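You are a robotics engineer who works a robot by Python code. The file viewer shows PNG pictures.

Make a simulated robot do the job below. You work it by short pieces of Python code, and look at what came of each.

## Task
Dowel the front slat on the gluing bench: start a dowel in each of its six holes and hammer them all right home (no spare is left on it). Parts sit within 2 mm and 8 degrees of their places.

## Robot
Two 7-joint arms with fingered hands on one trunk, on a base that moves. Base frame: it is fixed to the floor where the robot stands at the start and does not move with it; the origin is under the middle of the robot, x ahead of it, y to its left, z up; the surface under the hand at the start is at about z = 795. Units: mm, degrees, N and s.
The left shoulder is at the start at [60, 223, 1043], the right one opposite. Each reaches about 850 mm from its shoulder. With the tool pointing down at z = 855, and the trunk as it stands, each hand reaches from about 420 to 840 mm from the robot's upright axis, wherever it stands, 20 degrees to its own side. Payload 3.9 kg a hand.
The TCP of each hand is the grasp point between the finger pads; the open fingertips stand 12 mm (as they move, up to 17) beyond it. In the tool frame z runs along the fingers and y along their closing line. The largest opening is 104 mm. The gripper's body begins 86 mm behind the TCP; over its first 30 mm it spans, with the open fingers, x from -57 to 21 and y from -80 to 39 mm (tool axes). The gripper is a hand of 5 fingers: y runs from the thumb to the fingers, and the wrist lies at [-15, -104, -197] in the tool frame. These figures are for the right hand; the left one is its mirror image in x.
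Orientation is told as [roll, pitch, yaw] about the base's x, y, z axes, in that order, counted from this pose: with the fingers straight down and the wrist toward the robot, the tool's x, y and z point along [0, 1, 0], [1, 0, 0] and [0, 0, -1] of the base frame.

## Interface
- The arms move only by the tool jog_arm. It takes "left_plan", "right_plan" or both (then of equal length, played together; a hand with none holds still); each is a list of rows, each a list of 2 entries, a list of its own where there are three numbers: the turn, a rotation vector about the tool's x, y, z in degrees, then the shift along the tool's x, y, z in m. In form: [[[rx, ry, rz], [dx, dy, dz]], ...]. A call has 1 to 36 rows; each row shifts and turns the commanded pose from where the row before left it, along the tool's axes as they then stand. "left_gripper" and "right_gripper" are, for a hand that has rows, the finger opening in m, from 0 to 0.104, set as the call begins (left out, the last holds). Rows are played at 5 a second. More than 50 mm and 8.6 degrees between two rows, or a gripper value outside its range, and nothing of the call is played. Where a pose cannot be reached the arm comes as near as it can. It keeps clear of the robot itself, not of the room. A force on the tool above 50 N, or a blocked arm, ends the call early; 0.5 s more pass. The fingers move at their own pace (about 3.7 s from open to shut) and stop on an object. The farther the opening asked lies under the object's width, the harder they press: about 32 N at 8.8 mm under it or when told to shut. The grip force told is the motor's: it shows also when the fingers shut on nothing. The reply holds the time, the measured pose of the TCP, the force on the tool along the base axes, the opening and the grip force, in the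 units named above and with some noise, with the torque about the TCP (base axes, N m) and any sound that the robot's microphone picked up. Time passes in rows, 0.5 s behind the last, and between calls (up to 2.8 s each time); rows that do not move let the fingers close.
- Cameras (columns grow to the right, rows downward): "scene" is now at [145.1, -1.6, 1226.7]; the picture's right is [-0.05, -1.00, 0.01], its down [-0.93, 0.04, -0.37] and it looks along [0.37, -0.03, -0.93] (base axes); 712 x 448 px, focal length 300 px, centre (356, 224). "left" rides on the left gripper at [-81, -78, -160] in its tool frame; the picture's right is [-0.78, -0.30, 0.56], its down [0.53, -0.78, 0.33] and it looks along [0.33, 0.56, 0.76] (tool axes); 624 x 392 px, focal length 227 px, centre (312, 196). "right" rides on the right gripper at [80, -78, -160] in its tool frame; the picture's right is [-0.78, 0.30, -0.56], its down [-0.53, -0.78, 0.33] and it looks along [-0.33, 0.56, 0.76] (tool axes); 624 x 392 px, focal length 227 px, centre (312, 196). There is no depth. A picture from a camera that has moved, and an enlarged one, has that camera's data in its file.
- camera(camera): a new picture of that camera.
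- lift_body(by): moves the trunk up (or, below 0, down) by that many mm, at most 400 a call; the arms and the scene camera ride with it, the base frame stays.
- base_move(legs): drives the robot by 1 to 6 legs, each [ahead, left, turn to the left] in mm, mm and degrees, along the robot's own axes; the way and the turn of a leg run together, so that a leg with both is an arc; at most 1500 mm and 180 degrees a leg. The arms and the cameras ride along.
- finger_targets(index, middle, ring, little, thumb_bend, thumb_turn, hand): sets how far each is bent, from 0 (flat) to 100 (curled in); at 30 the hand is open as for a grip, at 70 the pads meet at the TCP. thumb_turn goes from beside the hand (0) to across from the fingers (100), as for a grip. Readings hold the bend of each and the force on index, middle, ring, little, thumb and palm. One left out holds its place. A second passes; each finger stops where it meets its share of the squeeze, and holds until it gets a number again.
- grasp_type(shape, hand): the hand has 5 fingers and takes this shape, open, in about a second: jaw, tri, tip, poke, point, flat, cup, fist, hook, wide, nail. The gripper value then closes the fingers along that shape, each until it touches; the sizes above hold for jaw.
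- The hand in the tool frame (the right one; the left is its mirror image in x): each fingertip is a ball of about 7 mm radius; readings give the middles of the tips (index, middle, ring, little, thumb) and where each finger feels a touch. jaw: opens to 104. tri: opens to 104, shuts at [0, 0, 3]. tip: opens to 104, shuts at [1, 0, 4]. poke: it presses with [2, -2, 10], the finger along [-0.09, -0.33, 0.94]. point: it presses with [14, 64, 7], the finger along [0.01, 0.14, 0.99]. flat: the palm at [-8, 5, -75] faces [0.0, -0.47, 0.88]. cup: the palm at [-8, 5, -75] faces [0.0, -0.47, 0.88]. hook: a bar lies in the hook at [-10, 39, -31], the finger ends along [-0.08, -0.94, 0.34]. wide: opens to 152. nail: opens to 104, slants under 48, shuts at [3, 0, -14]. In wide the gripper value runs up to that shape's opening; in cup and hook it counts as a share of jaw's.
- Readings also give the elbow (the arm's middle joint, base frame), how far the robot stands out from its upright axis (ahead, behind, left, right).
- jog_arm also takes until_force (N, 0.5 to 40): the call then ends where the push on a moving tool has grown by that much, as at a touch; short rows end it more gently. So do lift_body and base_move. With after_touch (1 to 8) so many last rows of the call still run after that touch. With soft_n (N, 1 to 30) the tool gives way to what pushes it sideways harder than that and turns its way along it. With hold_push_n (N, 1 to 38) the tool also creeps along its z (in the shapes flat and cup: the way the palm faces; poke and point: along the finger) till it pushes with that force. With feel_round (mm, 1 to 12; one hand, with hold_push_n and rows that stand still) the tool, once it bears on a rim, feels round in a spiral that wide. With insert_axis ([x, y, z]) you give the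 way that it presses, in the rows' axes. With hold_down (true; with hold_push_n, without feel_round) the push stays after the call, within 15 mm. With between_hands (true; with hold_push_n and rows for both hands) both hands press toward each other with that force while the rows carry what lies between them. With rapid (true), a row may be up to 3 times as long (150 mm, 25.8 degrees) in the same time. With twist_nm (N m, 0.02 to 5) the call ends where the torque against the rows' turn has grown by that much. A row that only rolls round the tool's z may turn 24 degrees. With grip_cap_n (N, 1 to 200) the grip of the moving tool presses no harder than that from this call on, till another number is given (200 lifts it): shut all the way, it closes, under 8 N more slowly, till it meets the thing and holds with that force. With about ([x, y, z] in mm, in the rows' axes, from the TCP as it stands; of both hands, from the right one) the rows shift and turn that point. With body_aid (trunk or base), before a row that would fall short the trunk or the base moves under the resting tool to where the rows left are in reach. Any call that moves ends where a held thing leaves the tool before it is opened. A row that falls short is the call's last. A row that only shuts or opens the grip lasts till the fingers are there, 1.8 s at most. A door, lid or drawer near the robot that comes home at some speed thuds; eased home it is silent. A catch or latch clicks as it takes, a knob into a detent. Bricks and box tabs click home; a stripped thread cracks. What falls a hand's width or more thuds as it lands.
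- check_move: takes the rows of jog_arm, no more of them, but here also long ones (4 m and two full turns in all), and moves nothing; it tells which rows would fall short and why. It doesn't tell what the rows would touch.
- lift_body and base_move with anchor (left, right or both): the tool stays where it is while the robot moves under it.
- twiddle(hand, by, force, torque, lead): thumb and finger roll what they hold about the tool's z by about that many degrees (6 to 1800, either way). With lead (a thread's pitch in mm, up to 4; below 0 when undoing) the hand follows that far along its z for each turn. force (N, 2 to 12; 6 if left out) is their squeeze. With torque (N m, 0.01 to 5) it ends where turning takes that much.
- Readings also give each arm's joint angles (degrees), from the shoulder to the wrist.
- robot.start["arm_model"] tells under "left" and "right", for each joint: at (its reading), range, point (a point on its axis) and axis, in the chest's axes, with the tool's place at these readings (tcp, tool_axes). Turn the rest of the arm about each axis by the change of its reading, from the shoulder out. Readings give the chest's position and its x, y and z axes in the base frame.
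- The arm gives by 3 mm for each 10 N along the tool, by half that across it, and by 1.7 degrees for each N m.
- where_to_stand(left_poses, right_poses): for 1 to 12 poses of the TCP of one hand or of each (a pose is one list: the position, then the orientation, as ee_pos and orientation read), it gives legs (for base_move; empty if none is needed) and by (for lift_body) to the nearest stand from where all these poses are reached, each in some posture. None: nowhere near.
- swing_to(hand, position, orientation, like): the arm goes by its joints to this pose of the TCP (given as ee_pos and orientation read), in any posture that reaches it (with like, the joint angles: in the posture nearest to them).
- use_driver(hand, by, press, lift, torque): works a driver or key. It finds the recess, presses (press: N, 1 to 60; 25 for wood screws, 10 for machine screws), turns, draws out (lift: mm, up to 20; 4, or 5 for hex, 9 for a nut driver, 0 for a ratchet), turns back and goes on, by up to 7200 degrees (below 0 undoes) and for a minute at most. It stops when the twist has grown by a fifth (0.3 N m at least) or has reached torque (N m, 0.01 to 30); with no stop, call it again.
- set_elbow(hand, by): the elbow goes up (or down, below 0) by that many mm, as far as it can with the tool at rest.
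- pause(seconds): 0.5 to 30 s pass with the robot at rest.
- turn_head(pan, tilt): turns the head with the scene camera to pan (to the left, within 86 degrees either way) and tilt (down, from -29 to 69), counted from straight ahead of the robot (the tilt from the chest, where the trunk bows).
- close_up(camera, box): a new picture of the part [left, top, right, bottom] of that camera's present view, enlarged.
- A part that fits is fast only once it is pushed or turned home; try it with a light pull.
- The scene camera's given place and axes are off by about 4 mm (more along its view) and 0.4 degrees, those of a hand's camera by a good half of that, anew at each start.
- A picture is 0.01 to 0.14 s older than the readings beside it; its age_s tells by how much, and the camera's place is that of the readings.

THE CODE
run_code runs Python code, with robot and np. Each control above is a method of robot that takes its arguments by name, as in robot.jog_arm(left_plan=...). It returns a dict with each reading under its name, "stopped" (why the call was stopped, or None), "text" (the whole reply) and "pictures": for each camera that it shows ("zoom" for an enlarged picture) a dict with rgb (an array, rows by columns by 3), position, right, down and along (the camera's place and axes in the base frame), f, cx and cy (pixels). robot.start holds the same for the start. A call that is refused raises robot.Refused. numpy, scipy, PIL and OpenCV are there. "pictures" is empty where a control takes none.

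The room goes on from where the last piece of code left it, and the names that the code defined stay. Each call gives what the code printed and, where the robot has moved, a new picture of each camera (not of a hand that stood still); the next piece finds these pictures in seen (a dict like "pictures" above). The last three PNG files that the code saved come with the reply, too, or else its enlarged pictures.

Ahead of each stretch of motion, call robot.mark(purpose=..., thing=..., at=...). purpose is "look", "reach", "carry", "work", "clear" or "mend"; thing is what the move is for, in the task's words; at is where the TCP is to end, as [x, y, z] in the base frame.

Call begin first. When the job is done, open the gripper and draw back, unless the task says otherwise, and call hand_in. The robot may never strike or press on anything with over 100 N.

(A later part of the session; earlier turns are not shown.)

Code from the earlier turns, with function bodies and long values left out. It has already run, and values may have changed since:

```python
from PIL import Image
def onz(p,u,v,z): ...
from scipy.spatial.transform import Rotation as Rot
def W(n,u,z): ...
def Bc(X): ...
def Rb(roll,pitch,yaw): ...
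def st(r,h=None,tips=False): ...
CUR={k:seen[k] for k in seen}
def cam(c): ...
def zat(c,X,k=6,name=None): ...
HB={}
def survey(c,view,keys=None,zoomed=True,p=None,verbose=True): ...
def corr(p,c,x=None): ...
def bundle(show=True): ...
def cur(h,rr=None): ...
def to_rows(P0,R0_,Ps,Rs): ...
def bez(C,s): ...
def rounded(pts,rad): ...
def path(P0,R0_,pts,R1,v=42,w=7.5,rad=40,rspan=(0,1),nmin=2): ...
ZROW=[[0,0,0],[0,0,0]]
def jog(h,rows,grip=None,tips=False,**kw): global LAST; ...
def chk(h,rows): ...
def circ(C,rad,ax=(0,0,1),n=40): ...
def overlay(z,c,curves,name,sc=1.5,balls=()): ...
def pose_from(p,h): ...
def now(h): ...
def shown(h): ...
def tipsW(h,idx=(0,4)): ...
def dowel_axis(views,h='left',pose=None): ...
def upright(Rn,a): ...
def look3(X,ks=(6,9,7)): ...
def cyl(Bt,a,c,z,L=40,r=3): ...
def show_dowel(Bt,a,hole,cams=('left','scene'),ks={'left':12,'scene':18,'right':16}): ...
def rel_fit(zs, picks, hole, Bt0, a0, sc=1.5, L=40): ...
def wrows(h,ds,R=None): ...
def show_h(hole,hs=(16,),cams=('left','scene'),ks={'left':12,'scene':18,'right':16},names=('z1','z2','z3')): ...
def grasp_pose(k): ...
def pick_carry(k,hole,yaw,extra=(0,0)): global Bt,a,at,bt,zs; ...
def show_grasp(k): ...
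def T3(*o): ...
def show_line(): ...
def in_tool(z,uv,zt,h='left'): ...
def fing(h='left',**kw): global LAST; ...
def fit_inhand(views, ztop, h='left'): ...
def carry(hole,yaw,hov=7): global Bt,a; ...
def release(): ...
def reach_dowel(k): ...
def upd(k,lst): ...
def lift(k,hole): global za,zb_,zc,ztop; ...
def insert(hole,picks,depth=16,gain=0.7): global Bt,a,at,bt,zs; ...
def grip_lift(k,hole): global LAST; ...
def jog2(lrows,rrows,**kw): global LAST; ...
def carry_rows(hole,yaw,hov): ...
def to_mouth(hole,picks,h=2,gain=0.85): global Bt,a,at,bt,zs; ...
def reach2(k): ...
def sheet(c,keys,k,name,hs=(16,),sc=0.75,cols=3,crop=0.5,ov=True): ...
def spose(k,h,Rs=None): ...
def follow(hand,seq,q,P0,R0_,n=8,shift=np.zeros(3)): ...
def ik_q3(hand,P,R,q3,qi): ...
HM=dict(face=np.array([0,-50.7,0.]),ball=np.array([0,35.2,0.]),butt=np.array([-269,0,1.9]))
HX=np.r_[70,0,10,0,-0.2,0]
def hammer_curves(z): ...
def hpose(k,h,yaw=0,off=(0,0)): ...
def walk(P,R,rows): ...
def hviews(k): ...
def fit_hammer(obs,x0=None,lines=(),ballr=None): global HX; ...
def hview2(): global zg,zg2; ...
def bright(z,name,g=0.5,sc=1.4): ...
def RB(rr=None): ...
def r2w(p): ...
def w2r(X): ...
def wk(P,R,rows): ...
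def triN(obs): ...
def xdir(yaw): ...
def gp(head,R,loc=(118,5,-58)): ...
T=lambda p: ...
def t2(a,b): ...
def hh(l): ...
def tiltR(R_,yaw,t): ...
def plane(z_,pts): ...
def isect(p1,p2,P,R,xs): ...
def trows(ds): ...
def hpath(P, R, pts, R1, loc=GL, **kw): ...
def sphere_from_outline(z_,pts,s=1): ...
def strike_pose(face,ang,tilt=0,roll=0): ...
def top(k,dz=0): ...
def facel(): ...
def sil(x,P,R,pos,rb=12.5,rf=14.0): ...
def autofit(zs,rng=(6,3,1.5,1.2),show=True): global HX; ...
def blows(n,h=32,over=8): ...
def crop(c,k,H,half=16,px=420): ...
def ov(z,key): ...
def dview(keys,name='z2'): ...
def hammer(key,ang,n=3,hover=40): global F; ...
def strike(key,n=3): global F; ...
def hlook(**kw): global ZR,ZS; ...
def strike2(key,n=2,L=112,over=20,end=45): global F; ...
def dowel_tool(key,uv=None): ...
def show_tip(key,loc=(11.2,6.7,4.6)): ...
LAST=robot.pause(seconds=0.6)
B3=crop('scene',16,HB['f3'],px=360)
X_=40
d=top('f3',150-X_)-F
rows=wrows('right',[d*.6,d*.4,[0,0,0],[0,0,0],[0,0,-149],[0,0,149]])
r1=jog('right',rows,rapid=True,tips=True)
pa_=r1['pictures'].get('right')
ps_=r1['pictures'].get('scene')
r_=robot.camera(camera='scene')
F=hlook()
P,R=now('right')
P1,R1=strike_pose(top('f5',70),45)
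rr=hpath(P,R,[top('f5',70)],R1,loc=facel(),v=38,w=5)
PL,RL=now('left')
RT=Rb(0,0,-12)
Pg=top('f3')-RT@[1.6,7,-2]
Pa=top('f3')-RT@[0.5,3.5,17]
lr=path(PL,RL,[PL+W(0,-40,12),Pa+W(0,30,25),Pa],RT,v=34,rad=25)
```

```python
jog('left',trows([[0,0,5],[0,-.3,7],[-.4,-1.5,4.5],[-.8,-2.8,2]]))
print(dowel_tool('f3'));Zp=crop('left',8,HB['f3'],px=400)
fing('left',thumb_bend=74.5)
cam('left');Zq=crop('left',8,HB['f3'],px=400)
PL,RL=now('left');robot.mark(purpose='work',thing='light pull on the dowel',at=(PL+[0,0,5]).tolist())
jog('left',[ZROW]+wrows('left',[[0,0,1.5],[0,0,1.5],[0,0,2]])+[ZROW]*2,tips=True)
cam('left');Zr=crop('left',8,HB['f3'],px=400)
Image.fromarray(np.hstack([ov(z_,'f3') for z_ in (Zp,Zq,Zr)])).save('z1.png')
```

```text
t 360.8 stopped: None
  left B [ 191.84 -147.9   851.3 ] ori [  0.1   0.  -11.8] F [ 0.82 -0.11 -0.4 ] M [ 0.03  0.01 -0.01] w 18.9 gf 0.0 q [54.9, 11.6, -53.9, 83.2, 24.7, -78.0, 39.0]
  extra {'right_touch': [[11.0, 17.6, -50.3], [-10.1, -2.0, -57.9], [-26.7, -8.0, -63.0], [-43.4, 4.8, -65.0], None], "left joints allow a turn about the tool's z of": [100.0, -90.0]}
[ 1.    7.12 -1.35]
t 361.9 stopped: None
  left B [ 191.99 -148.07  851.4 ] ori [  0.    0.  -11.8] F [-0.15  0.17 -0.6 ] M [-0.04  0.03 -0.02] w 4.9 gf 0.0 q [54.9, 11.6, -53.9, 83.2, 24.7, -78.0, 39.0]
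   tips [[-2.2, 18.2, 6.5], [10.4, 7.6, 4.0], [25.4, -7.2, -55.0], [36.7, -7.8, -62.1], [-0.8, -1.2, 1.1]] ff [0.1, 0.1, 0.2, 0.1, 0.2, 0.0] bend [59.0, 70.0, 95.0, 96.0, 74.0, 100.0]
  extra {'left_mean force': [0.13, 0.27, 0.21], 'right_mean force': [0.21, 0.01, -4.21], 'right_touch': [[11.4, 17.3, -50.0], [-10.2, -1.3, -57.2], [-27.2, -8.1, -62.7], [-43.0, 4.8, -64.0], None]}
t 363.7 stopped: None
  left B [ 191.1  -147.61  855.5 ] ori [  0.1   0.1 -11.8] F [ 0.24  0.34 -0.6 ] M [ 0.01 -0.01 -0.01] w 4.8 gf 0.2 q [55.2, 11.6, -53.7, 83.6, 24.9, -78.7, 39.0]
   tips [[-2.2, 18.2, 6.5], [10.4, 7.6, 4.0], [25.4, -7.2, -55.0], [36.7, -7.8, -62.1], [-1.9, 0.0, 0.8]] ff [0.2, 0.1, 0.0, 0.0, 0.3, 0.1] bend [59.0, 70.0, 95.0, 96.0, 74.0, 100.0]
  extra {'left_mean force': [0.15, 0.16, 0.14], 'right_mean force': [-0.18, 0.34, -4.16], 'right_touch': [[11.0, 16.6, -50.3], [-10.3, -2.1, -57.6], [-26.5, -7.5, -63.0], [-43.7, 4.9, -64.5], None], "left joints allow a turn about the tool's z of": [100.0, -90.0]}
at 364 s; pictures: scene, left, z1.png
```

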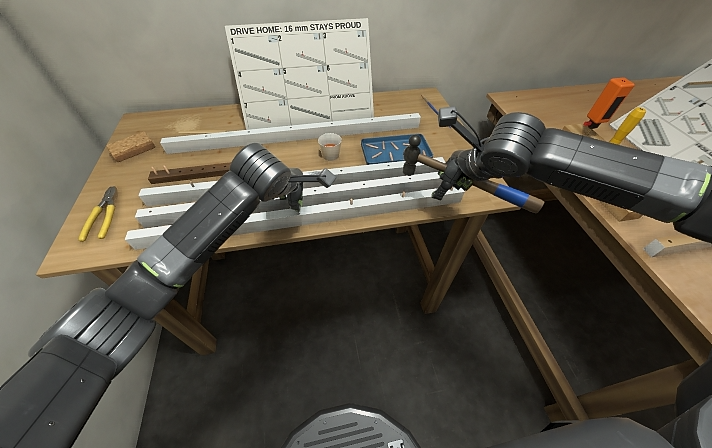

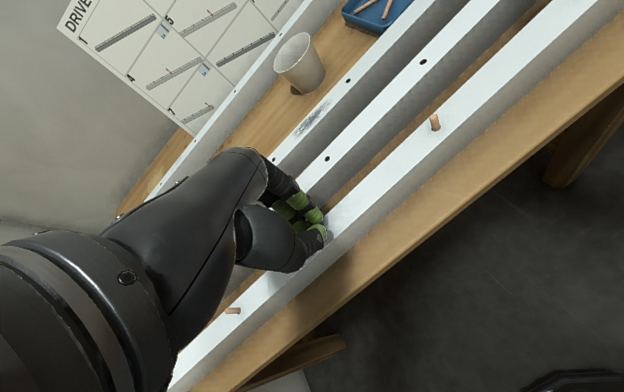

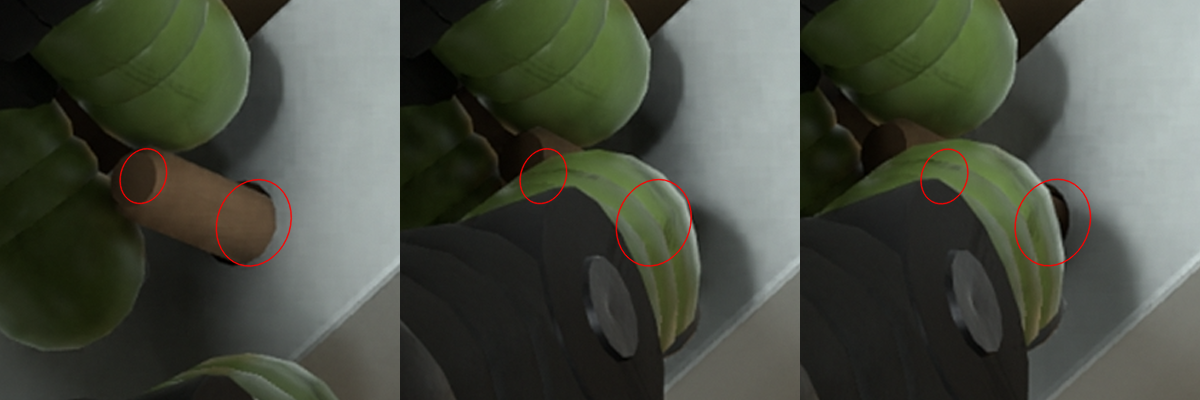

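```python
def simz(rows,w,zt,T=1.2):
    dt=.001;n=int((len(rows)*.2+T)/dt);t=np.arange(n)*dt;cmd=np.interp(t,np.arange(len(rows)+1)*.2,np.r_[0,np.cumsum(rows)])
    x=v=0;X=[];V=[]
    for c in cmd: v+=(w*w*(c-x)-2*zt*w*v)*dt;x+=v*dt;X.append(x);V.append(v)
    return t,np.array(X),np.array(V)
def ev(rows,h,w,zt):
    t,X,V=simz(rows,w,zt);k=np.argmax(X<-h);dl=.27-2*zt/w
    return 'over %5.1f v %4.0f end %4.1f'%(-X.min()-h,-V[k] if X.min()<-h else 0,X[int((len(rows)*.2+.5-dl)*1000)]-sum(rows))
for w,zt in [(7,.7),(8,.7),(9.3,.7),(9,.75),(10,.85),(12,1)]:
    print(w,zt,'| tap',ev([-40,0,24,16],32,w,zt),'| med',ev([-47,-47,0,36,18],82,w,zt),'| rap',ev([-112,0,45,45],92,w,zt),'| rev',ev([-149,149],108,w,zt))
print()
for rows_,h in [([-149,0,75,74],115),([-149,0,149],108),([-149,-149,149,0],225),([-149,-149,149,0],215),([-100,-149,149,0],170),([-149,-60,149,0],145)]:
    print(rows_,h,[ev(rows_,h,w,zt) for w,zt in [(7,.7),(8.5,.7),(10,.85)]])
```

```text
7 0.7 | tap over   4.6 v   77 end  1.2 | med over   9.4 v  132 end  1.8 | rap over  12.9 v  201 end  2.7 | rev over -26.5 v    0 end -2.0
8 0.7 | tap over   6.1 v   89 end  1.3 | med over  11.2 v  145 end  1.7 | rap over  16.4 v  235 end  2.9 | rev over -19.1 v    0 end  1.1
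9.3 0.7 | tap over   7.5 v  101 end  1.0 | med over  12.6 v  159 end  1.3 | rap over  19.5 v  269 end  2.5 | rev over -11.1 v    0 end  3.6
9 0.75 | tap over   6.1 v   89 end  0.7 | med over  10.6 v  140 end  0.9 | rap over  16.0 v  233 end  1.6 | rev over -16.3 v    0 end  1.0
10 0.85 | tap over   5.1 v   79 end  0.0 | med over   8.5 v  121 end  0.1 | rap over  13.0 v  205 end  0.0 | rev over -17.5 v    0 end -1.1
12 1 | tap over   4.4 v   70 end -0.4 | med over   7.0 v  106 end -0.5 | rap over  10.7 v  177 end -1.1 | rev over -17.5 v    0 end -2.8

[-149, 0, 75, 74] 115 ['over  22.8 v  311 end  4.5', 'over  30.0 v  371 end  4.6', 'over  23.9 v  321 end  0.1']
[-149, 0, 149] 108 ['over  24.6 v  343 end  1.7', 'over  34.0 v  406 end  5.3', 'over  28.5 v  366 end -0.6']
[-149, -149, 149, 0] 225 ['over   6.9 v  251 end  3.7', 'over  20.8 v  484 end  3.3', 'over  12.0 v  377 end  0.5']
[-149, -149, 149, 0] 215 ['over  16.9 v  391 end  3.7', 'over  30.8 v  579 end  3.3', 'over  22.0 v  508 end  0.5']
[-100, -149, 149, 0] 170 ['over  12.2 v  322 end  3.7', 'over  25.2 v  507 end  3.2', 'over  18.8 v  455 end  0.5']
[-149, -60, 149, 0] 145 ['over  23.3 v  395 end  4.8', 'over  34.2 v  476 end  3.4', 'over  27.8 v  431 end  0.6']
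at 364 s; pictures: none, as the robot has not moved
```

```python
jog('left',wrows('left',[[0,0,-2.2],[0,0,-1.8]]))
PL,RL=now('left');LP=W(150,90,905);robot.mark(purpose='clear',thing='dowel in the front slat',at=LP.tolist())
fing('left',thumb_bend=64)
l0=trows([[0,2,-2],[0,1,-8],[0,0,-14]]);P_,R_=walk(PL,RL,l0)[-1]
lr=l0+path(P_,R_,[P_+W(0,15,22),LP],RL,v=40,rad=20)
F=hlook(show=False);P,R=now('right');P1,R1=strike_pose(top('f3',175),45)
rr=[ZROW]*3+hpath(P,R,[top('f3',175)],R1,loc=facel(),v=38,w=5)+[ZROW]
robot.mark(purpose='carry',thing='hammer',at=P1.tolist())
jog2(lr,rr);F=hlook();B3=crop('scene',16,HB['f3'],px=360);dview(['f3'])
for h in (170,175,180): print(h,[ev([-100,-149,149,100,0],h,w,zt) for w,zt in [(8.5,.7),(9.3,.7),(9.3,.62),(10.3,.65)]])
```

```text
t 364.3 stopped: None
  left B [ 191.08 -147.39  851.5 ] ori [  0.    0.1 -11.8] F [-0.5   0.09 -1.1 ] M [ 0.01 -0.01 -0.01] w 4.8 gf 0.2 q [54.8, 11.7, -53.8, 83.5, 24.7, -78.2, 39.0]
  extra {'right_touch': [[10.9, 17.1, -50.6], [-9.3, -2.1, -58.2], [-26.8, -7.9, -63.1], [-42.4, 4.6, -64.2], None], "left joints allow a turn about the tool's z of": [100.0, -90.0]}
t 365.4 stopped: None
  left B [ 191.02 -147.26  851.6 ] ori [  0.1   0.1 -11.8] F [ 0.07  0.19 -0.4 ] M [ 0.01 -0.01  0.01] w 18.7 gf 0.0 q [54.8, 11.7, -53.8, 83.5, 24.7, -78.2, 39.0]
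   tips [[-2.2, 18.2, 6.5], [10.4, 7.6, 4.0], [25.4, -7.2, -55.0], [36.7, -7.8, -62.1], [1.5, -14.5, 3.7]] ff [0.1, 0.1, 0.0, 0.0, 0.0, 0.0] bend [59.0, 70.0, 95.0, 96.0, 65.0, 100.0]
  extra {'left_mean force': [-0.14, -0.29, -0.16], 'right_mean force': [-0.04, -0.07, -4.31], 'right_touch': [[11.0, 17.0, -49.4], [-10.1, -2.1, -57.7], [-26.5, -8.6, -62.7], [-43.5, 5.6, -64.5], None]}
head [ 86.75  26.35 -25.84] face world [ 203.49 -409.39  915.46] face dir [-0.01  0.01 -1.  ] handle [ 0.71  0.7  -0.  ] rms 0.38
t 369.3 stopped: None
  left B [150.14  90.57 903.7 ] ori [ -0.1   0.  -11.8] F [0.35 0.08 0.2 ] M [-0.01  0.03 -0.02] w 18.8 gf 0.0 q [47.0, 45.2, -37.0, 103.0, 47.0, -77.2, 24.0]
   tips [[-2.2, 18.2, 6.5], [10.4, 7.6, 4.0], [25.4, -7.2, -55.0], [36.7, -7.8, -62.1], [1.5, -14.5, 3.7]] ff [0.0, 0.0, 0.0, 0.1, 0.0, 0.0] bend [59.0, 70.0, 95.0, 96.0, 65.0, 100.0]
  right B [ 128.62 -187.81 1028.2 ] ori [ 22.3   9.5 -32.4] F [ 0.32 -0.56 -3.9 ] M [-0.06  0.15 -0.01] w 39.8 gf 12.9 q [92.7, 26.7, -79.8, 105.8, 59.2, -92.6, 118.1]
   tips [[5.2, -4.6, -58.2], [-8.2, -6.7, -57.7], [-25.0, -10.7, -63.5], [-33.5, -16.9, -70.0], [-0.7, -20.5, -6.7]] ff [10.6, 1.2, 7.6, 1.8, 0.0, 5.3] bend [100.0, 100.0, 100.0, 100.0, 50.0, 100.0]
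  extra {'right_touch': [[11.1, 17.2, -50.6], [-10.0, -1.9, -57.9], [-27.0, -8.1, -63.3], [-43.4, 5.2, -63.9], None], "left joints allow a turn about the tool's z of": [170.0, -160.0], "right joints allow a turn about the tool's z of": [80.0, -250.0]}
head [ 86.75  23.8  -28.51] face world [ 195.47 -148.39 1030.26] face dir [ 0.02  0.   -1.  ] handle [0.69 0.72 0.01] rms 0.55
170 ['over  25.2 v  507 end  2.6', 'over  30.5 v  577 end  1.5', 'over  40.4 v  660 end  1.0', 'over  41.6 v  688 end  0.2']
175 ['over  20.2 v  458 end  2.6', 'over  25.5 v  537 end  1.5', 'over  35.4 v  630 end  1.0', 'over  36.6 v  660 end  0.2']
180 ['over  15.2 v  404 end  2.6', 'over  20.5 v  487 end  1.5', 'over  30.4 v  595 end  1.0', 'over  31.6 v  630 end  0.2']
at 369 s; pictures: scene, right, left, z1.png, z2.png
```

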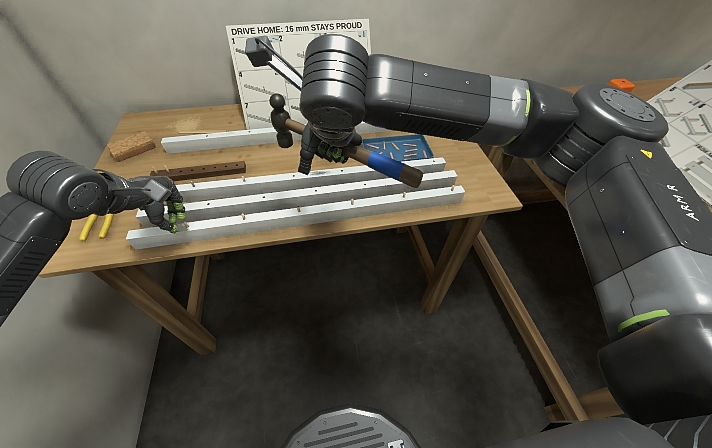

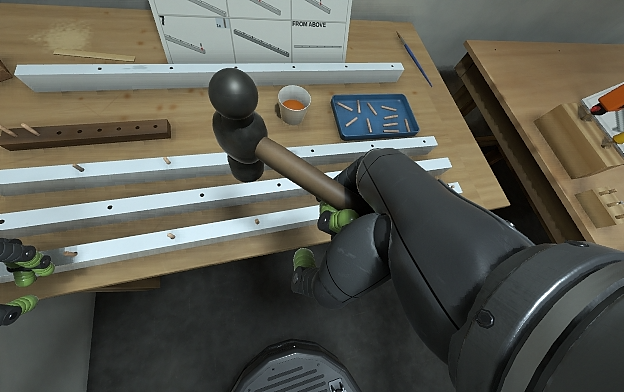

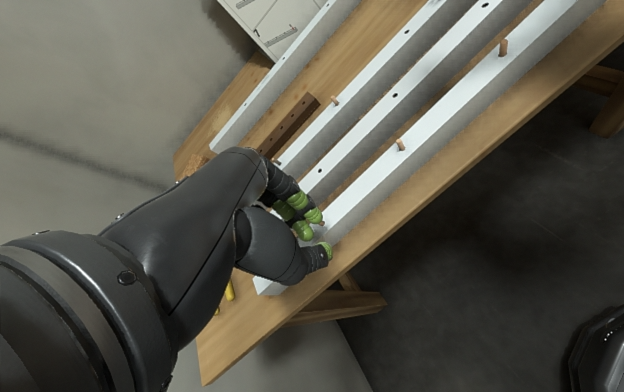

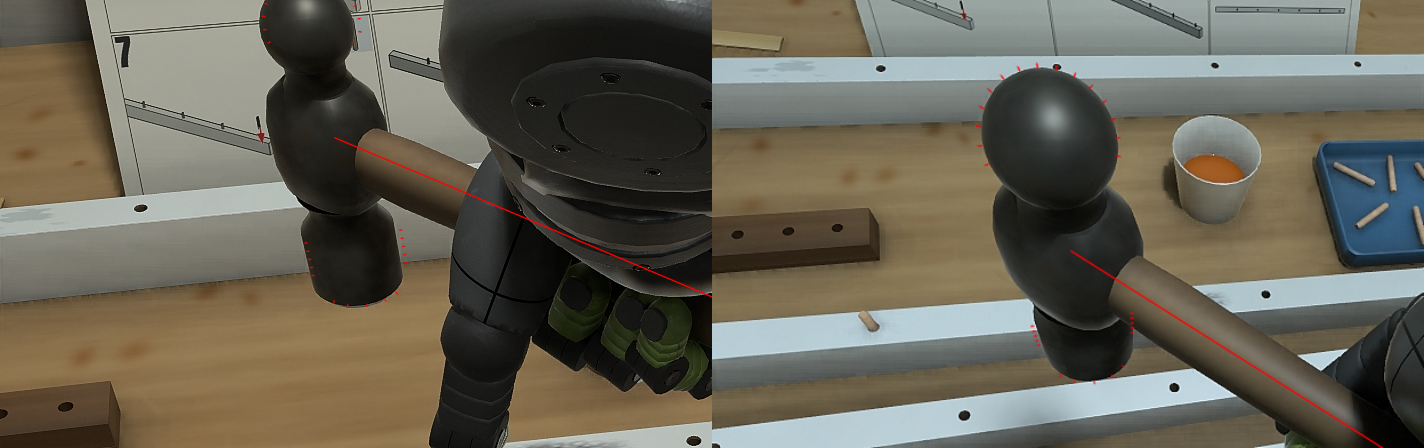

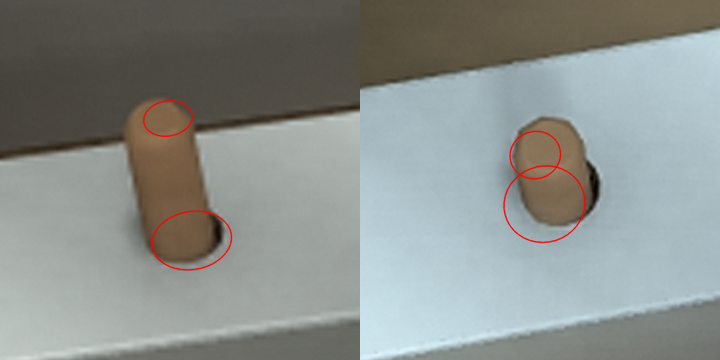

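```python
P,R=now('right');robot.mark(purpose='work',thing='dowel in the front slat',at=P.tolist())
rows=wrows('right',[W(1.5,1,-100),[0,0,-149],[0,0,149],[0,0,70],[0,0,30],[0,0,0]]);chk('right',rows)
jog('right',rows,rapid=True,tips=True)
USE_SCENE=False;F=hlook();dview(['f3','f2'])
```

```text
6 every row is in reach
right fingertips at the last pose, as now bent (base frame): [[191.0, -143.0, 1083.0], [185.0, -155.0, 1077.0], [179.0, -171.0, 1077.0], [171.0, -180.0, 1081.0], [171.0, -125.0, 1035.0]]
t 371.0 stopped: None
  right B [ 128.02 -183.59 1028.6 ] ori [ 22.3   9.4 -32.8] F [ 0.03  1.17 -4.5 ] M [-0.07  0.21 -0.03] w 39.7 gf 12.7 q [93.2, 26.0, -80.0, 105.3, 59.4, -92.8, 118.5]
   tips [[5.2, -4.6, -58.2], [-8.7, -7.2, -57.4], [-24.7, -9.9, -61.4], [-33.5, -16.9, -70.0], [-0.7, -20.5, -6.7]] ff [13.4, 1.3, 5.8, 0.9, 0.0, 4.8] bend [100.0, 100.0, 100.0, 100.0, 50.0, 100.0]
  extra {'right_touch': [[11.4, 16.5, -48.7], [-10.3, -2.0, -59.4], [-26.1, -8.7, -61.4], [-43.2, 5.4, -65.7], None], "right joints allow a turn about the tool's z of": [80.0, -250.0]}
head [ 83.46  25.06 -26.65] face world [ 196.05 -149.28 1028.82] face dir [ 0.04 -0.06 -1.  ] handle [ 0.7   0.71 -0.01] rms 0.47
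at 371 s; pictures: scene, right, z1.png, z2.png
```

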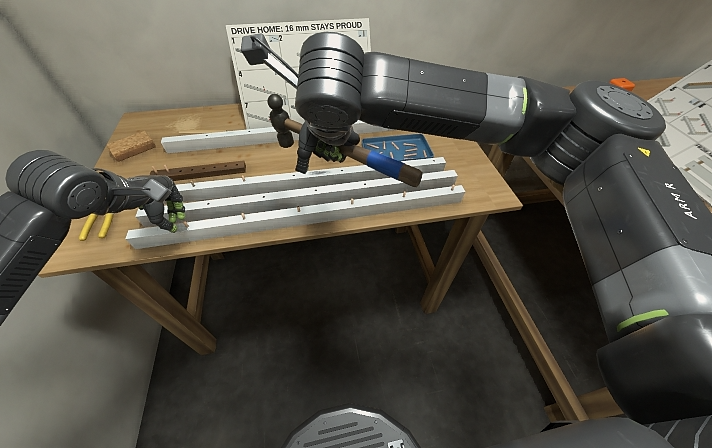

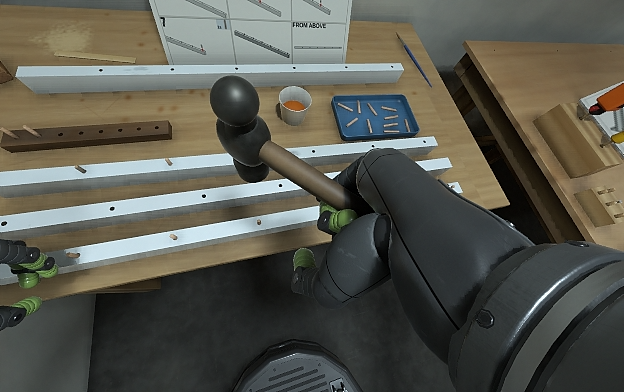

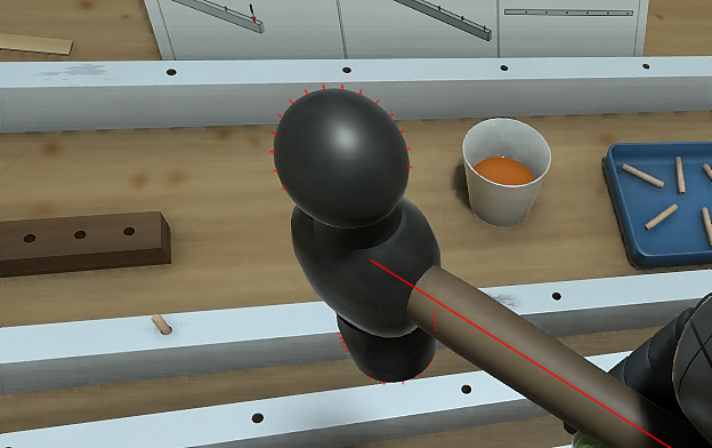

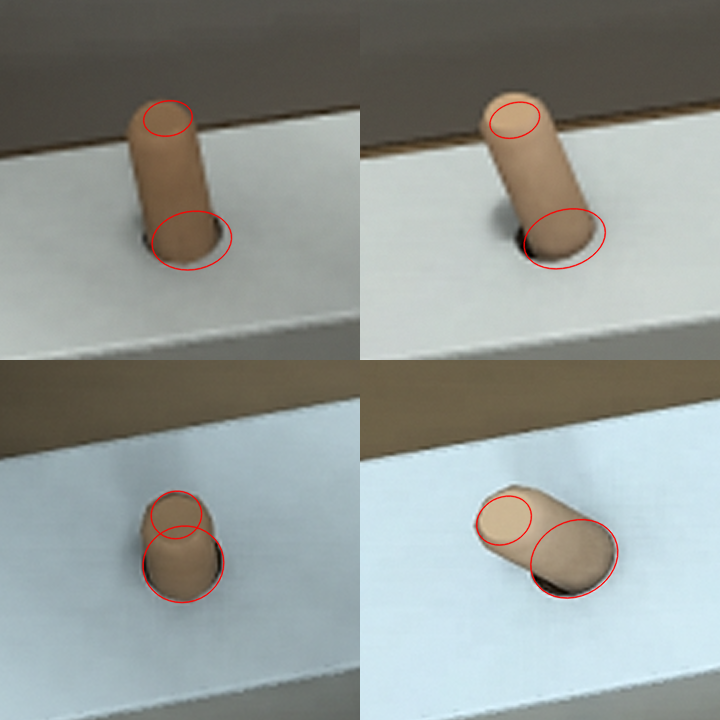

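```python
def go_test(key,yaw,rkey=None,rh=120):
    PL,RL=now('left');RT=Rb(0,0,yaw);Pg=top(key)-RT@[1.6,7,-2];Pa=top(key)-RT@[0.5,3.5,17]
    lr=path(PL,RL,[Pa+W(0,25,32),Pa],RT,v=36,rad=25)
    robot.mark(purpose='reach',thing='dowel in the front slat',at=Pg.tolist())
    if rkey:
        P,R=now('right');P1,R1=strike_pose(top(rkey,rh),45);rr=hpath(P,R,[top(rkey,rh)],R1,loc=facel(),v=40,w=5);jog2(lr,rr)
    else: jog('left',lr)
def pull_test(key,off=(1.2,-.5,0)):
    d=dowel_tool(key)+off-[1.6,7.5,-1.5];print('d',d)
    jog('left',trows([d*[.2,0,.27],d*[.2,.06,.38],d*[.2,.34,.24],d*[.4,.6,.11]]))
    print(dowel_tool(key));Zp=crop('left',8,HB[key],px=400)
    fing('left',thumb_bend=74.5)
    cam('left');Zq=crop('left',8,HB[key],px=400)
    PL,RL=now('left');robot.mark(purpose='work',thing='light pull on the dowel',at=(PL+[0,0,5]).tolist())
    jog('left',[ZROW]+wrows('left',[[0,0,1.5],[0,0,1.5],[0,0,1.5]])+[ZROW]*2,tips=True)
    cam('left');Zr=crop('left',8,HB[key],px=400)
    Image.fromarray((255*(np.hstack([ov(z_,key) for z_ in (Zp,Zq,Zr)])/255.)**.7).astype('uint8')).save('z1.png')
go_test('f3',-12,'f5');pull_test('f3')
```

```text
t 374.2 stopped: None
  left B [ 194.48 -147.76  870.6 ] ori [ -0.1  -0.3 -11.8] F [0.26 0.11 1.  ] M [ 0.03 -0.    0.01] w 18.8 gf 0.0 q [56.7, 11.6, -53.2, 84.1, 25.9, -79.8, 38.8]
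   tips [[-2.2, 18.2, 6.5], [10.4, 7.6, 4.0], [25.4, -7.2, -55.0], [36.7, -7.8, -62.1], [1.5, -14.5, 3.7]] ff [0.0, 0.0, 0.1, 0.0, 0.0, 0.0] bend [59.0, 70.0, 95.0, 96.0, 65.0, 100.0]
  right B [ 137.28 -443.58  971.7 ] ori [ 23.8  13.1 -32.6] F [ 0.14 -1.02 -3.5 ] M [-0.04  0.18 -0.01] w 39.7 gf 17.0 q [83.2, 65.8, -77.5, 108.3, 67.1, -69.8, 88.8]
   tips [[5.3, -4.8, -57.1], [-8.3, -7.3, -59.5], [-25.1, -8.8, -63.0], [-33.5, -16.9, -70.0], [-0.7, -20.5, -6.7]] ff [13.4, 3.0, 9.2, 1.6, 0.0, 6.0] bend [100.0, 100.0, 100.0, 100.0, 50.0, 100.0]
  extra {'right_touch': [[12.0, 18.1, -48.0], [-8.6, -2.0, -60.2], [-26.7, -6.0, -63.0], [-43.2, 4.7, -64.9], None], "left joints allow a turn about the tool's z of": [100.0, -100.0], "right joints allow a turn about the tool's z of": [140.0, -210.0]}
d [ 0.09 -3.58 19.28]
t 375.4 stopped: None
  left B [ 191.08 -146.85  852.4 ] ori [  0.   -0.3 -11.8] F [ 0.04  0.09 -0.4 ] M [ 0.   -0.04  0.03] w 18.8 gf 0.0 q [54.7, 12.0, -53.8, 83.8, 24.6, -77.8, 39.1]
  extra {'right_touch': [[12.1, 18.1, -48.4], [-10.2, -1.7, -59.7], [-25.8, -6.2, -63.4], [-42.5, 4.7, -65.4], None], "left joints allow a turn about the tool's z of": [100.0, -90.0]}
[-0.98  7.55 -1.47]
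t 376.5 stopped: None
  left B [ 191.21 -146.79  852.4 ] ori [  0.   -0.3 -11.8] F [-1.07 -0.54  0.5 ] M [ 0.03  0.02 -0.01] w 5.1 gf 0.6 q [54.7, 12.0, -53.8, 83.7, 24.6, -77.8, 39.1]
   tips [[-2.2, 18.2, 6.5], [10.4, 7.6, 4.0], [25.4, -7.2, -55.0], [36.7, -7.8, -62.1], [-1.2, -1.3, 1.0]] ff [0.2, 0.1, 0.0, 0.0, 0.3, 0.1] bend [59.0, 70.0, 95.0, 96.0, 73.0, 100.0]
  extra {'left_mean force': [0.24, -0.07, 0.03], 'right_mean force': [-0.09, 0.1, -4.27], 'right_touch': [[12.7, 18.2, -48.0], [-9.4, -2.0, -59.9], [-25.9, -5.4, -63.1], [-43.2, 4.7, -64.6], None]}
t 378.0 stopped: None
  left B [ 191.97 -146.77  855.1 ] ori [ -0.1  -0.3 -11.9] F [ 0.43  0.26 -0.6 ] M [-0.01 -0.01  0.01] w 4.6 gf 0.4 q [55.0, 11.9, -53.6, 84.1, 24.8, -78.4, 39.1]
   tips [[-2.2, 18.2, 6.5], [10.4, 7.6, 4.0], [25.4, -7.2, -55.0], [36.7, -7.8, -62.1], [-1.3, 0.3, 0.5]] ff [0.3, 0.1, 0.1, 0.0, 0.2, 0.0] bend [59.0, 70.0, 95.0, 96.0, 74.0, 100.0]
  extra {'left_mean force': [-0.09, 0.1, 0.34], 'right_mean force': [-0.08, 0.27, -4.2], 'right_touch': [[12.2, 18.1, -48.4], [-10.7, -1.5, -59.7], [-25.6, -6.0, -63.2], [-42.8, 5.1, -65.3], None], "left joints allow a turn about the tool's z of": [100.0, -90.0]}
at 378 s; pictures: scene, right, left, z1.png
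```

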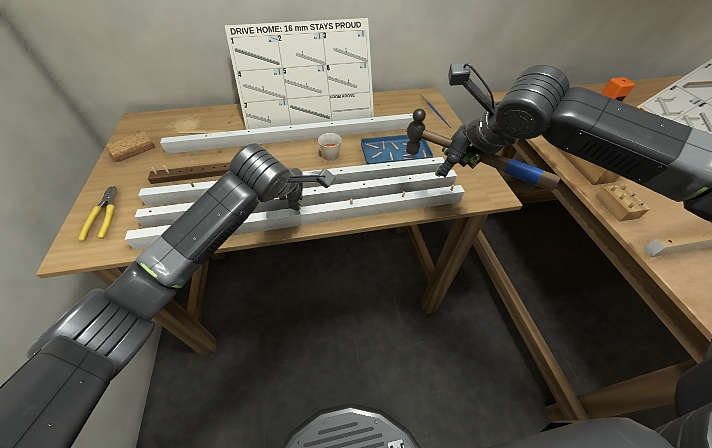

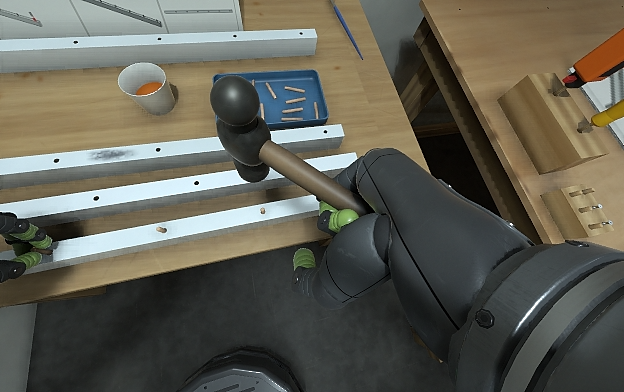

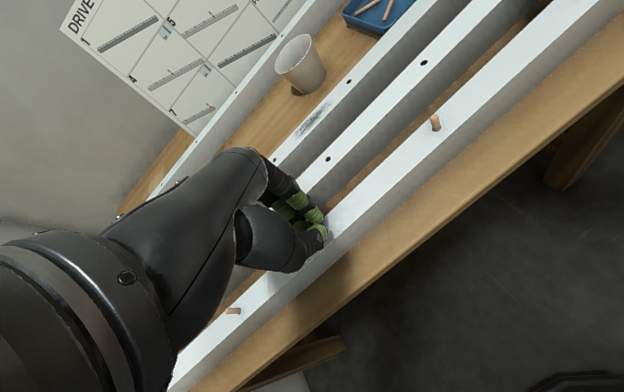

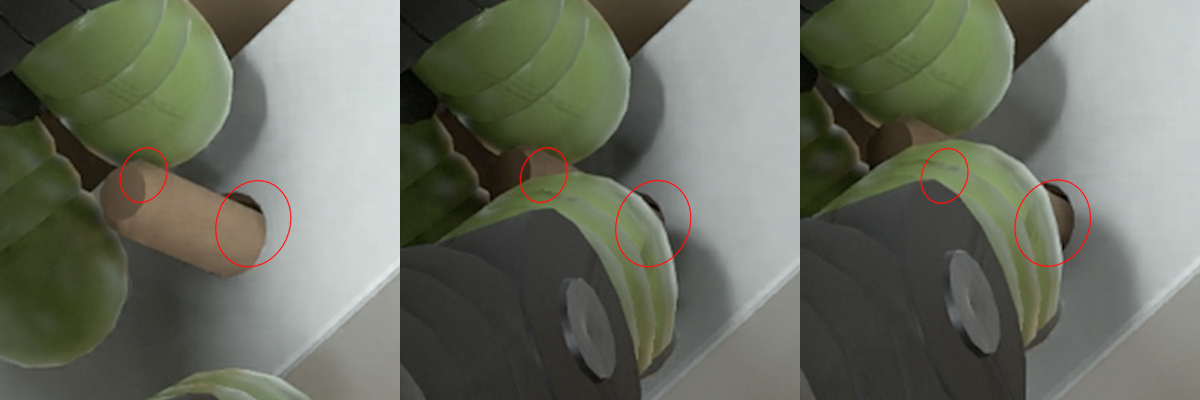

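```python
cam('right');cam('scene');cam('left')
q=corr(CUR['right'],'right');ims=[]
for uv in [(305,111),(291,97)]:
    X=onz(q,*uv,800);ims.append(np.asarray(crop('right',9,X-[0,0,8],half=25,px=450)['rgb']))
ims.append(np.asarray(crop('right',9,HB['f4'],half=25,px=450)['rgb']))
row2=[np.asarray(crop('left',9,HB['f4'],half=25,px=450)['rgb']),np.asarray(crop('left',6,HB['s4']-[0,0,8],half=25,px=450)['rgb']),np.asarray(crop('right',9,HB['s5']-[0,0,8],half=25,px=450)['rgb'])]
Image.fromarray(np.vstack([np.hstack(ims),(255*(np.hstack(row2)/255.)**.6).astype('uint8')])).save('z1.png')
```

```text
at 378 s; pictures: z1.png
```

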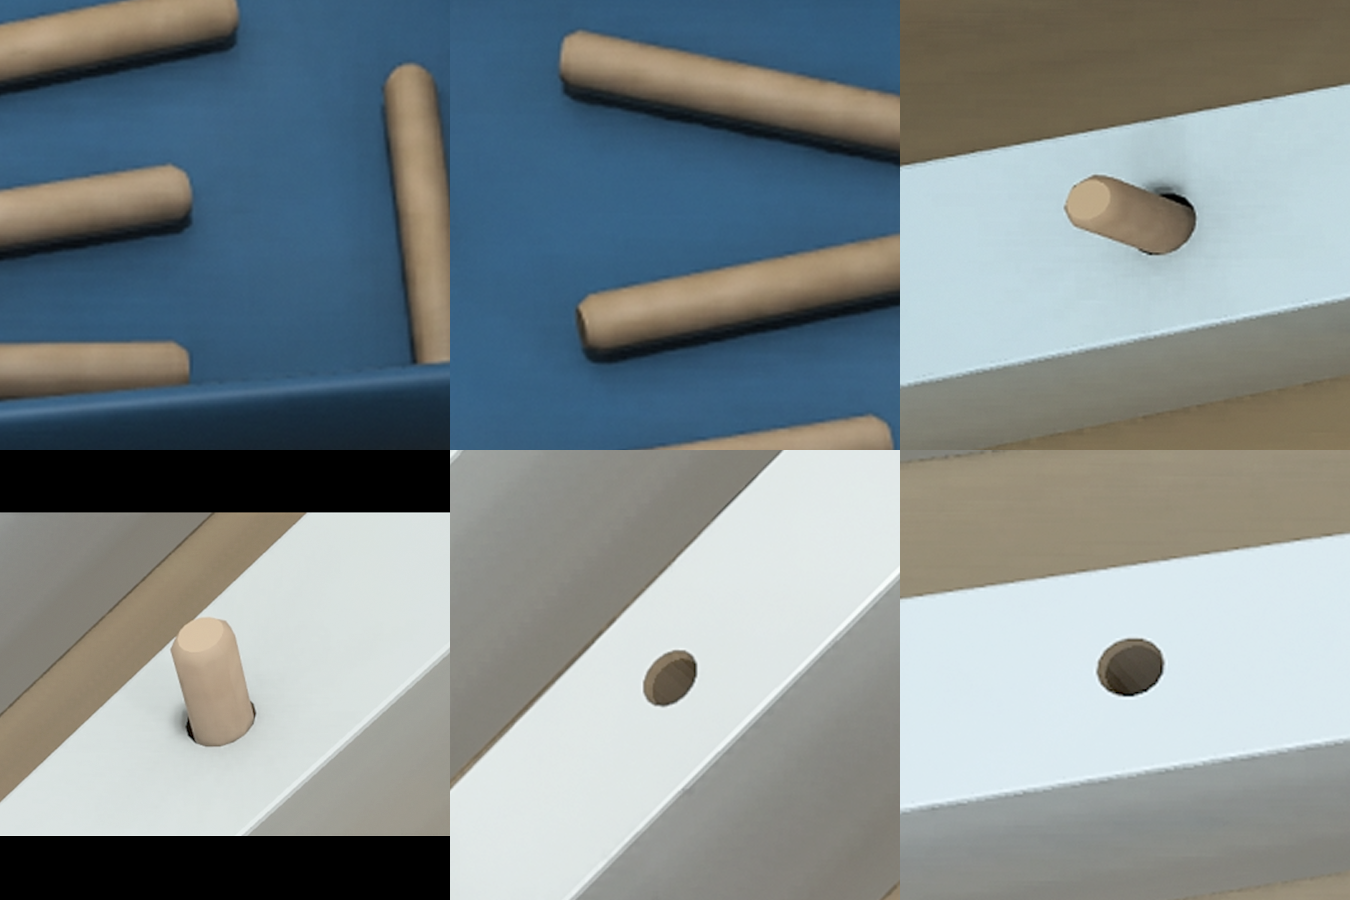

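```python
PL,RL=now('left');robot.mark(purpose='work',thing='start the dowel again in hole 3',at=(PL+[0,0,19]).tolist())
jog('left',wrows('left',[[0,0,3],[0,0,5],[0,0,5],[0,0,3.5],[0,0,1.5]])+[ZROW],tips=True)
print(dowel_tool('f3'))
def v3(key,half=24,dz=12,name='z1'):
    for c in ('left','scene','right'): cam(c)
    zs_=[crop(c,k,HB[key]+[0,0,dz-8],half=half,px=460) for c,k in (('left',6),('scene',12),('right',7))]
    Image.fromarray((255*(np.hstack([ov(z_,key) for z_ in zs_])/255.)**.7).astype('uint8')).save(name+'.png');return zs_
zs_=v3('f3',28,18)
```

```text
t 379.3 stopped: None
  left B [ 192.32 -147.23  873.2 ] ori [ -0.1  -0.3 -11.8] F [-0.15  0.17 -0.4 ] M [-0.01  0.05  0.01] w 4.6 gf 0.1 q [56.4, 11.8, -52.8, 85.1, 25.7, -80.7, 38.8]
   tips [[-2.2, 18.2, 6.5], [10.4, 7.6, 4.0], [25.4, -7.2, -55.0], [36.7, -7.8, -62.1], [-1.3, 0.3, 0.5]] ff [0.4, 0.1, 0.0, 0.0, 0.3, 0.1] bend [59.0, 70.0, 95.0, 96.0, 74.0, 100.0]
  extra {'right_touch': [[12.0, 18.4, -48.6], [-10.1, -1.8, -59.7], [-26.2, -5.7, -63.8], [-43.1, 4.8, -65.5], None], "left joints allow a turn about the tool's z of": [100.0, -100.0]}
[ 1.08  6.1  20.22]
at 379 s; pictures: scene, left, z1.png
```

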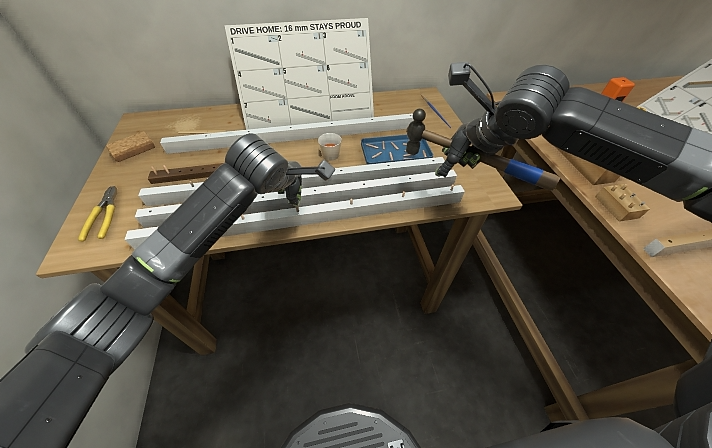

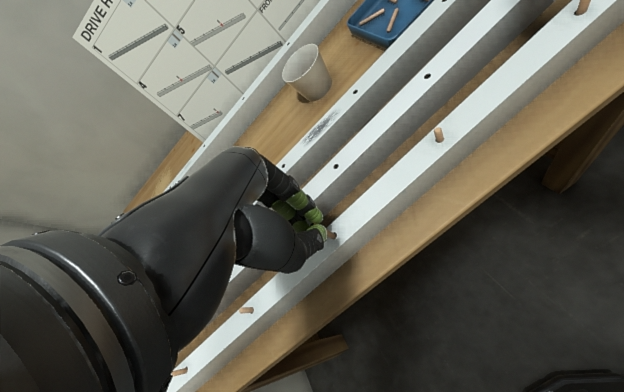

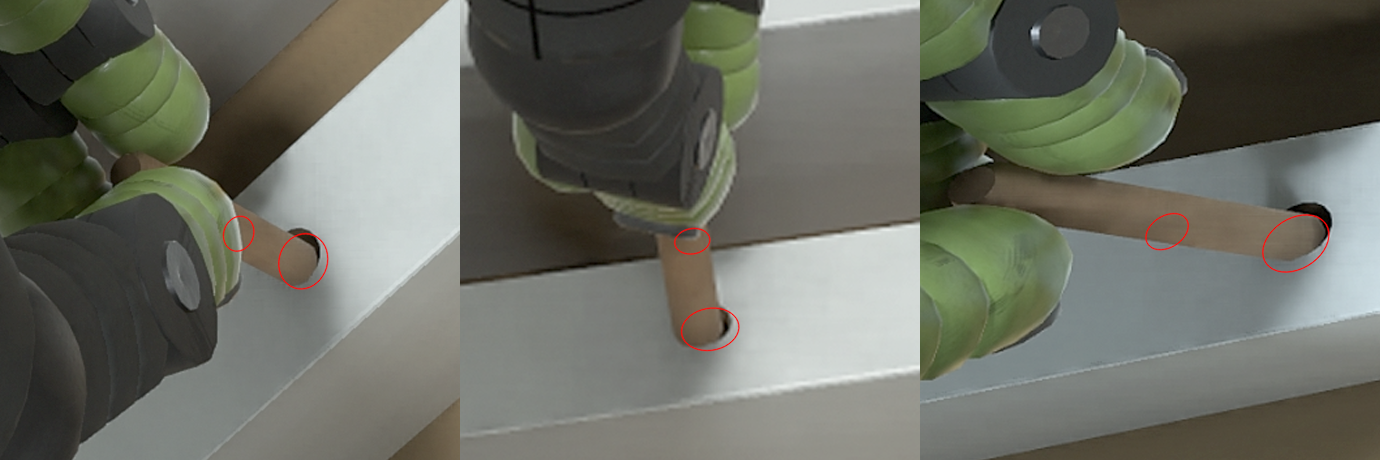

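```python
jog('left',trows([[0,-1.3,0],[0,-1,0]]+[[0,0,1.5]]*14),until_force=2.5,tips=True)
print(dowel_tool('f3'));zs_=v3('f3',28,18)
```

```text
t 382.9 stopped: None
  left B [ 188.01 -146.72  853.9 ] ori [  0.   -0.3 -11.8] F [-0.41 -0.48  0.7 ] M [0.03 0.01 0.  ] w 4.6 gf 0.1 q [54.3, 12.0, -53.5, 84.6, 24.3, -78.4, 39.1]
   tips [[-2.2, 18.2, 6.5], [10.4, 7.6, 4.0], [25.4, -7.2, -55.0], [36.7, -7.8, -62.1], [-1.3, 0.3, 0.5]] ff [0.3, 0.1, 0.0, 0.1, 0.2, 0.0] bend [59.0, 70.0, 95.0, 96.0, 74.0, 100.0]
  extra {'right_touch': [[11.8, 18.1, -48.2], [-10.1, -2.1, -60.1], [-26.4, -6.1, -62.4], [-42.5, 4.6, -64.7], None], "left joints allow a turn about the tool's z of": [100.0, -90.0]}
[-0.21  9.73  0.62]
at 383 s; pictures: scene, left, z1.png
```

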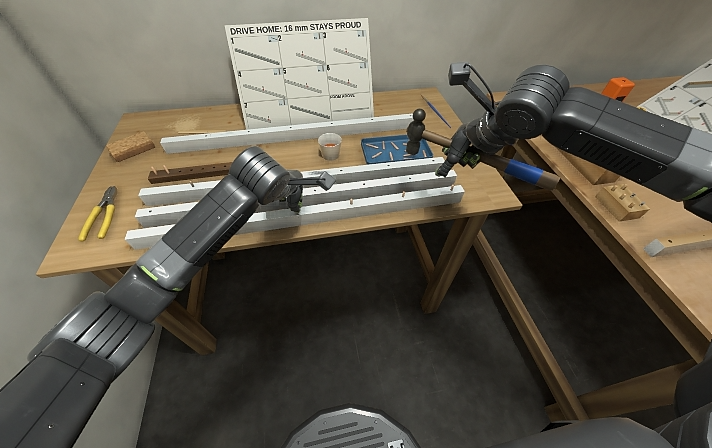

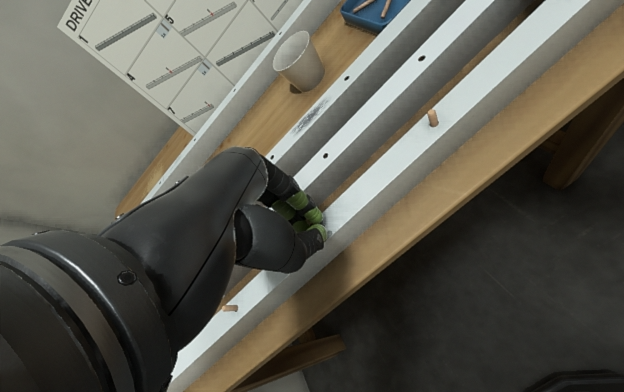

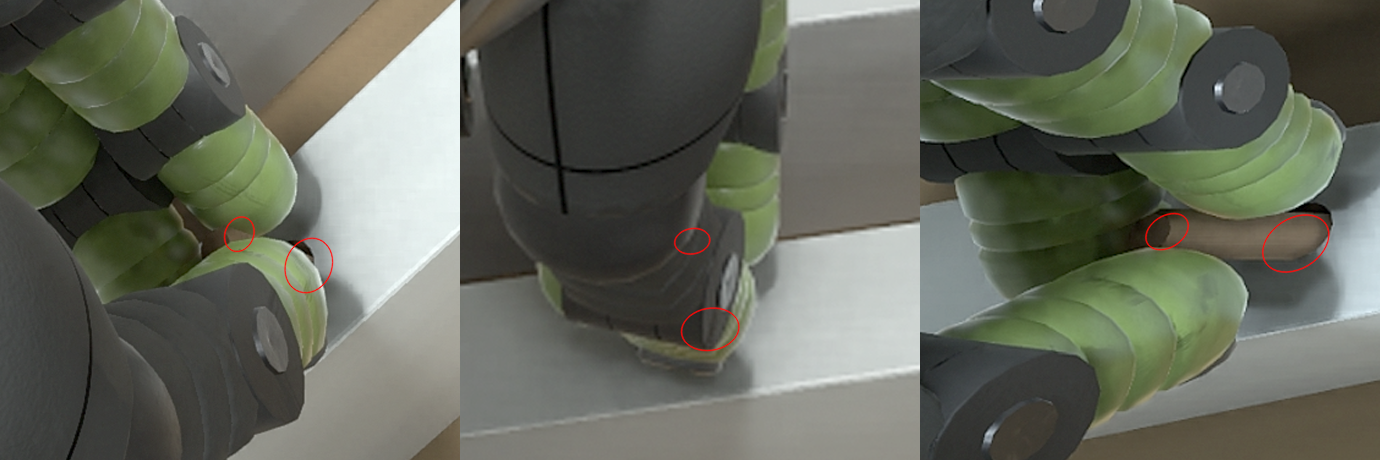

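```python
USE_SCENE=True;F=hlook()
P,R=now('right');P1,R1=strike_pose(top('f4',0),45)
Rh=R1@Rot.from_rotvec(HX[3:]).as_matrix();ballw=P1+R1@HX[:3]+Rh@HM['ball'];print('ball',Bc(ballw),'rcam',Bc(P1+R1@[80,-78,-160]),'rwrist',Bc(P1+R1@[-15,-104,-197]))
PL,RL=now('left');TB=np.array([1.0,7.5,20.5])
for yw in (-50,-65,-80):
    RT=Rb(0,0,yw);Pt=ballw-RT@TB;print(yw,'lcam',Bc(Pt+RT@[-81,-78,-160]),'lwrist',Bc(Pt+RT@[15,-104,-197]))
    lr=path(PL,RL,[PL+[0,0,110],Pt+[0,0,25],Pt-[0,0,15]],RT,v=30);rr=hpath(P,R,[top('f4',50),top('f4',0)],R1,loc=facel(),v=30)
    n=max(len(lr),len(rr));print(robot.check_move(left_plan=lr+[ZROW]*(n-len(lr)),right_plan=rr+[ZROW]*(n-len(rr)))['text'][:300])
```

```text
head [ 83.71  25.32 -27.03] face world [ 206.51 -410.27  970.36] face dir [ 0.  0. -1.] handle [0.71 0.71 0.  ] rms 0.39
ball [ 200.64 -276.73  938.2 ] rcam [ 108.35 -285.25 1043.64] rwrist [  31.28 -356.86 1045.32]
-50 lcam [  82.87 -263.94 1118.7 ] lwrist [ 139.7  -182.32 1155.7 ]
every row is in reach
left fingertips at the last pose, as now bent (base frame): [[295.0, -193.0, 937.0], [292.0, -177.0, 939.0], [285.0, -158.0, 998.0], [290.0, -147.0, 1005.0], [279.0, -184.0, 943.0]]
right fingertips at the last pose, as now bent (base frame): [[240.0, -260.0, 907.0], [234.0, -2
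-65 lcam [  90.19 -233.89 1118.7 ] lwrist [ 166.21 -169.76 1155.7 ]
every row is in reach
left fingertips at the last pose, as now bent (base frame): [[292.0, -195.0, 937.0], [294.0, -179.0, 939.0], [293.0, -159.0, 998.0], [300.0, -150.0, 1005.0], [280.0, -182.0, 943.0]]
right fingertips at the last pose, as now bent (base frame): [[240.0, -260.0, 907.0], [234.0, -2
-80 lcam [ 105.04 -206.77 1118.7 ] lwrist [ 195.07 -164.49 1155.7 ]
every row is in reach
left fingertips at the last pose, as now bent (base frame): [[290.0, -197.0, 937.0], [296.0, -181.0, 939.0], [300.0, -161.0, 998.0], [309.0, -154.0, 1006.0], [281.0, -181.0, 943.0]]
right fingertips at the last pose, as now bent (base frame): [[240.0, -260.0, 907.0], [234.0, -2
at 383 s; pictures: scene, z1.png
```

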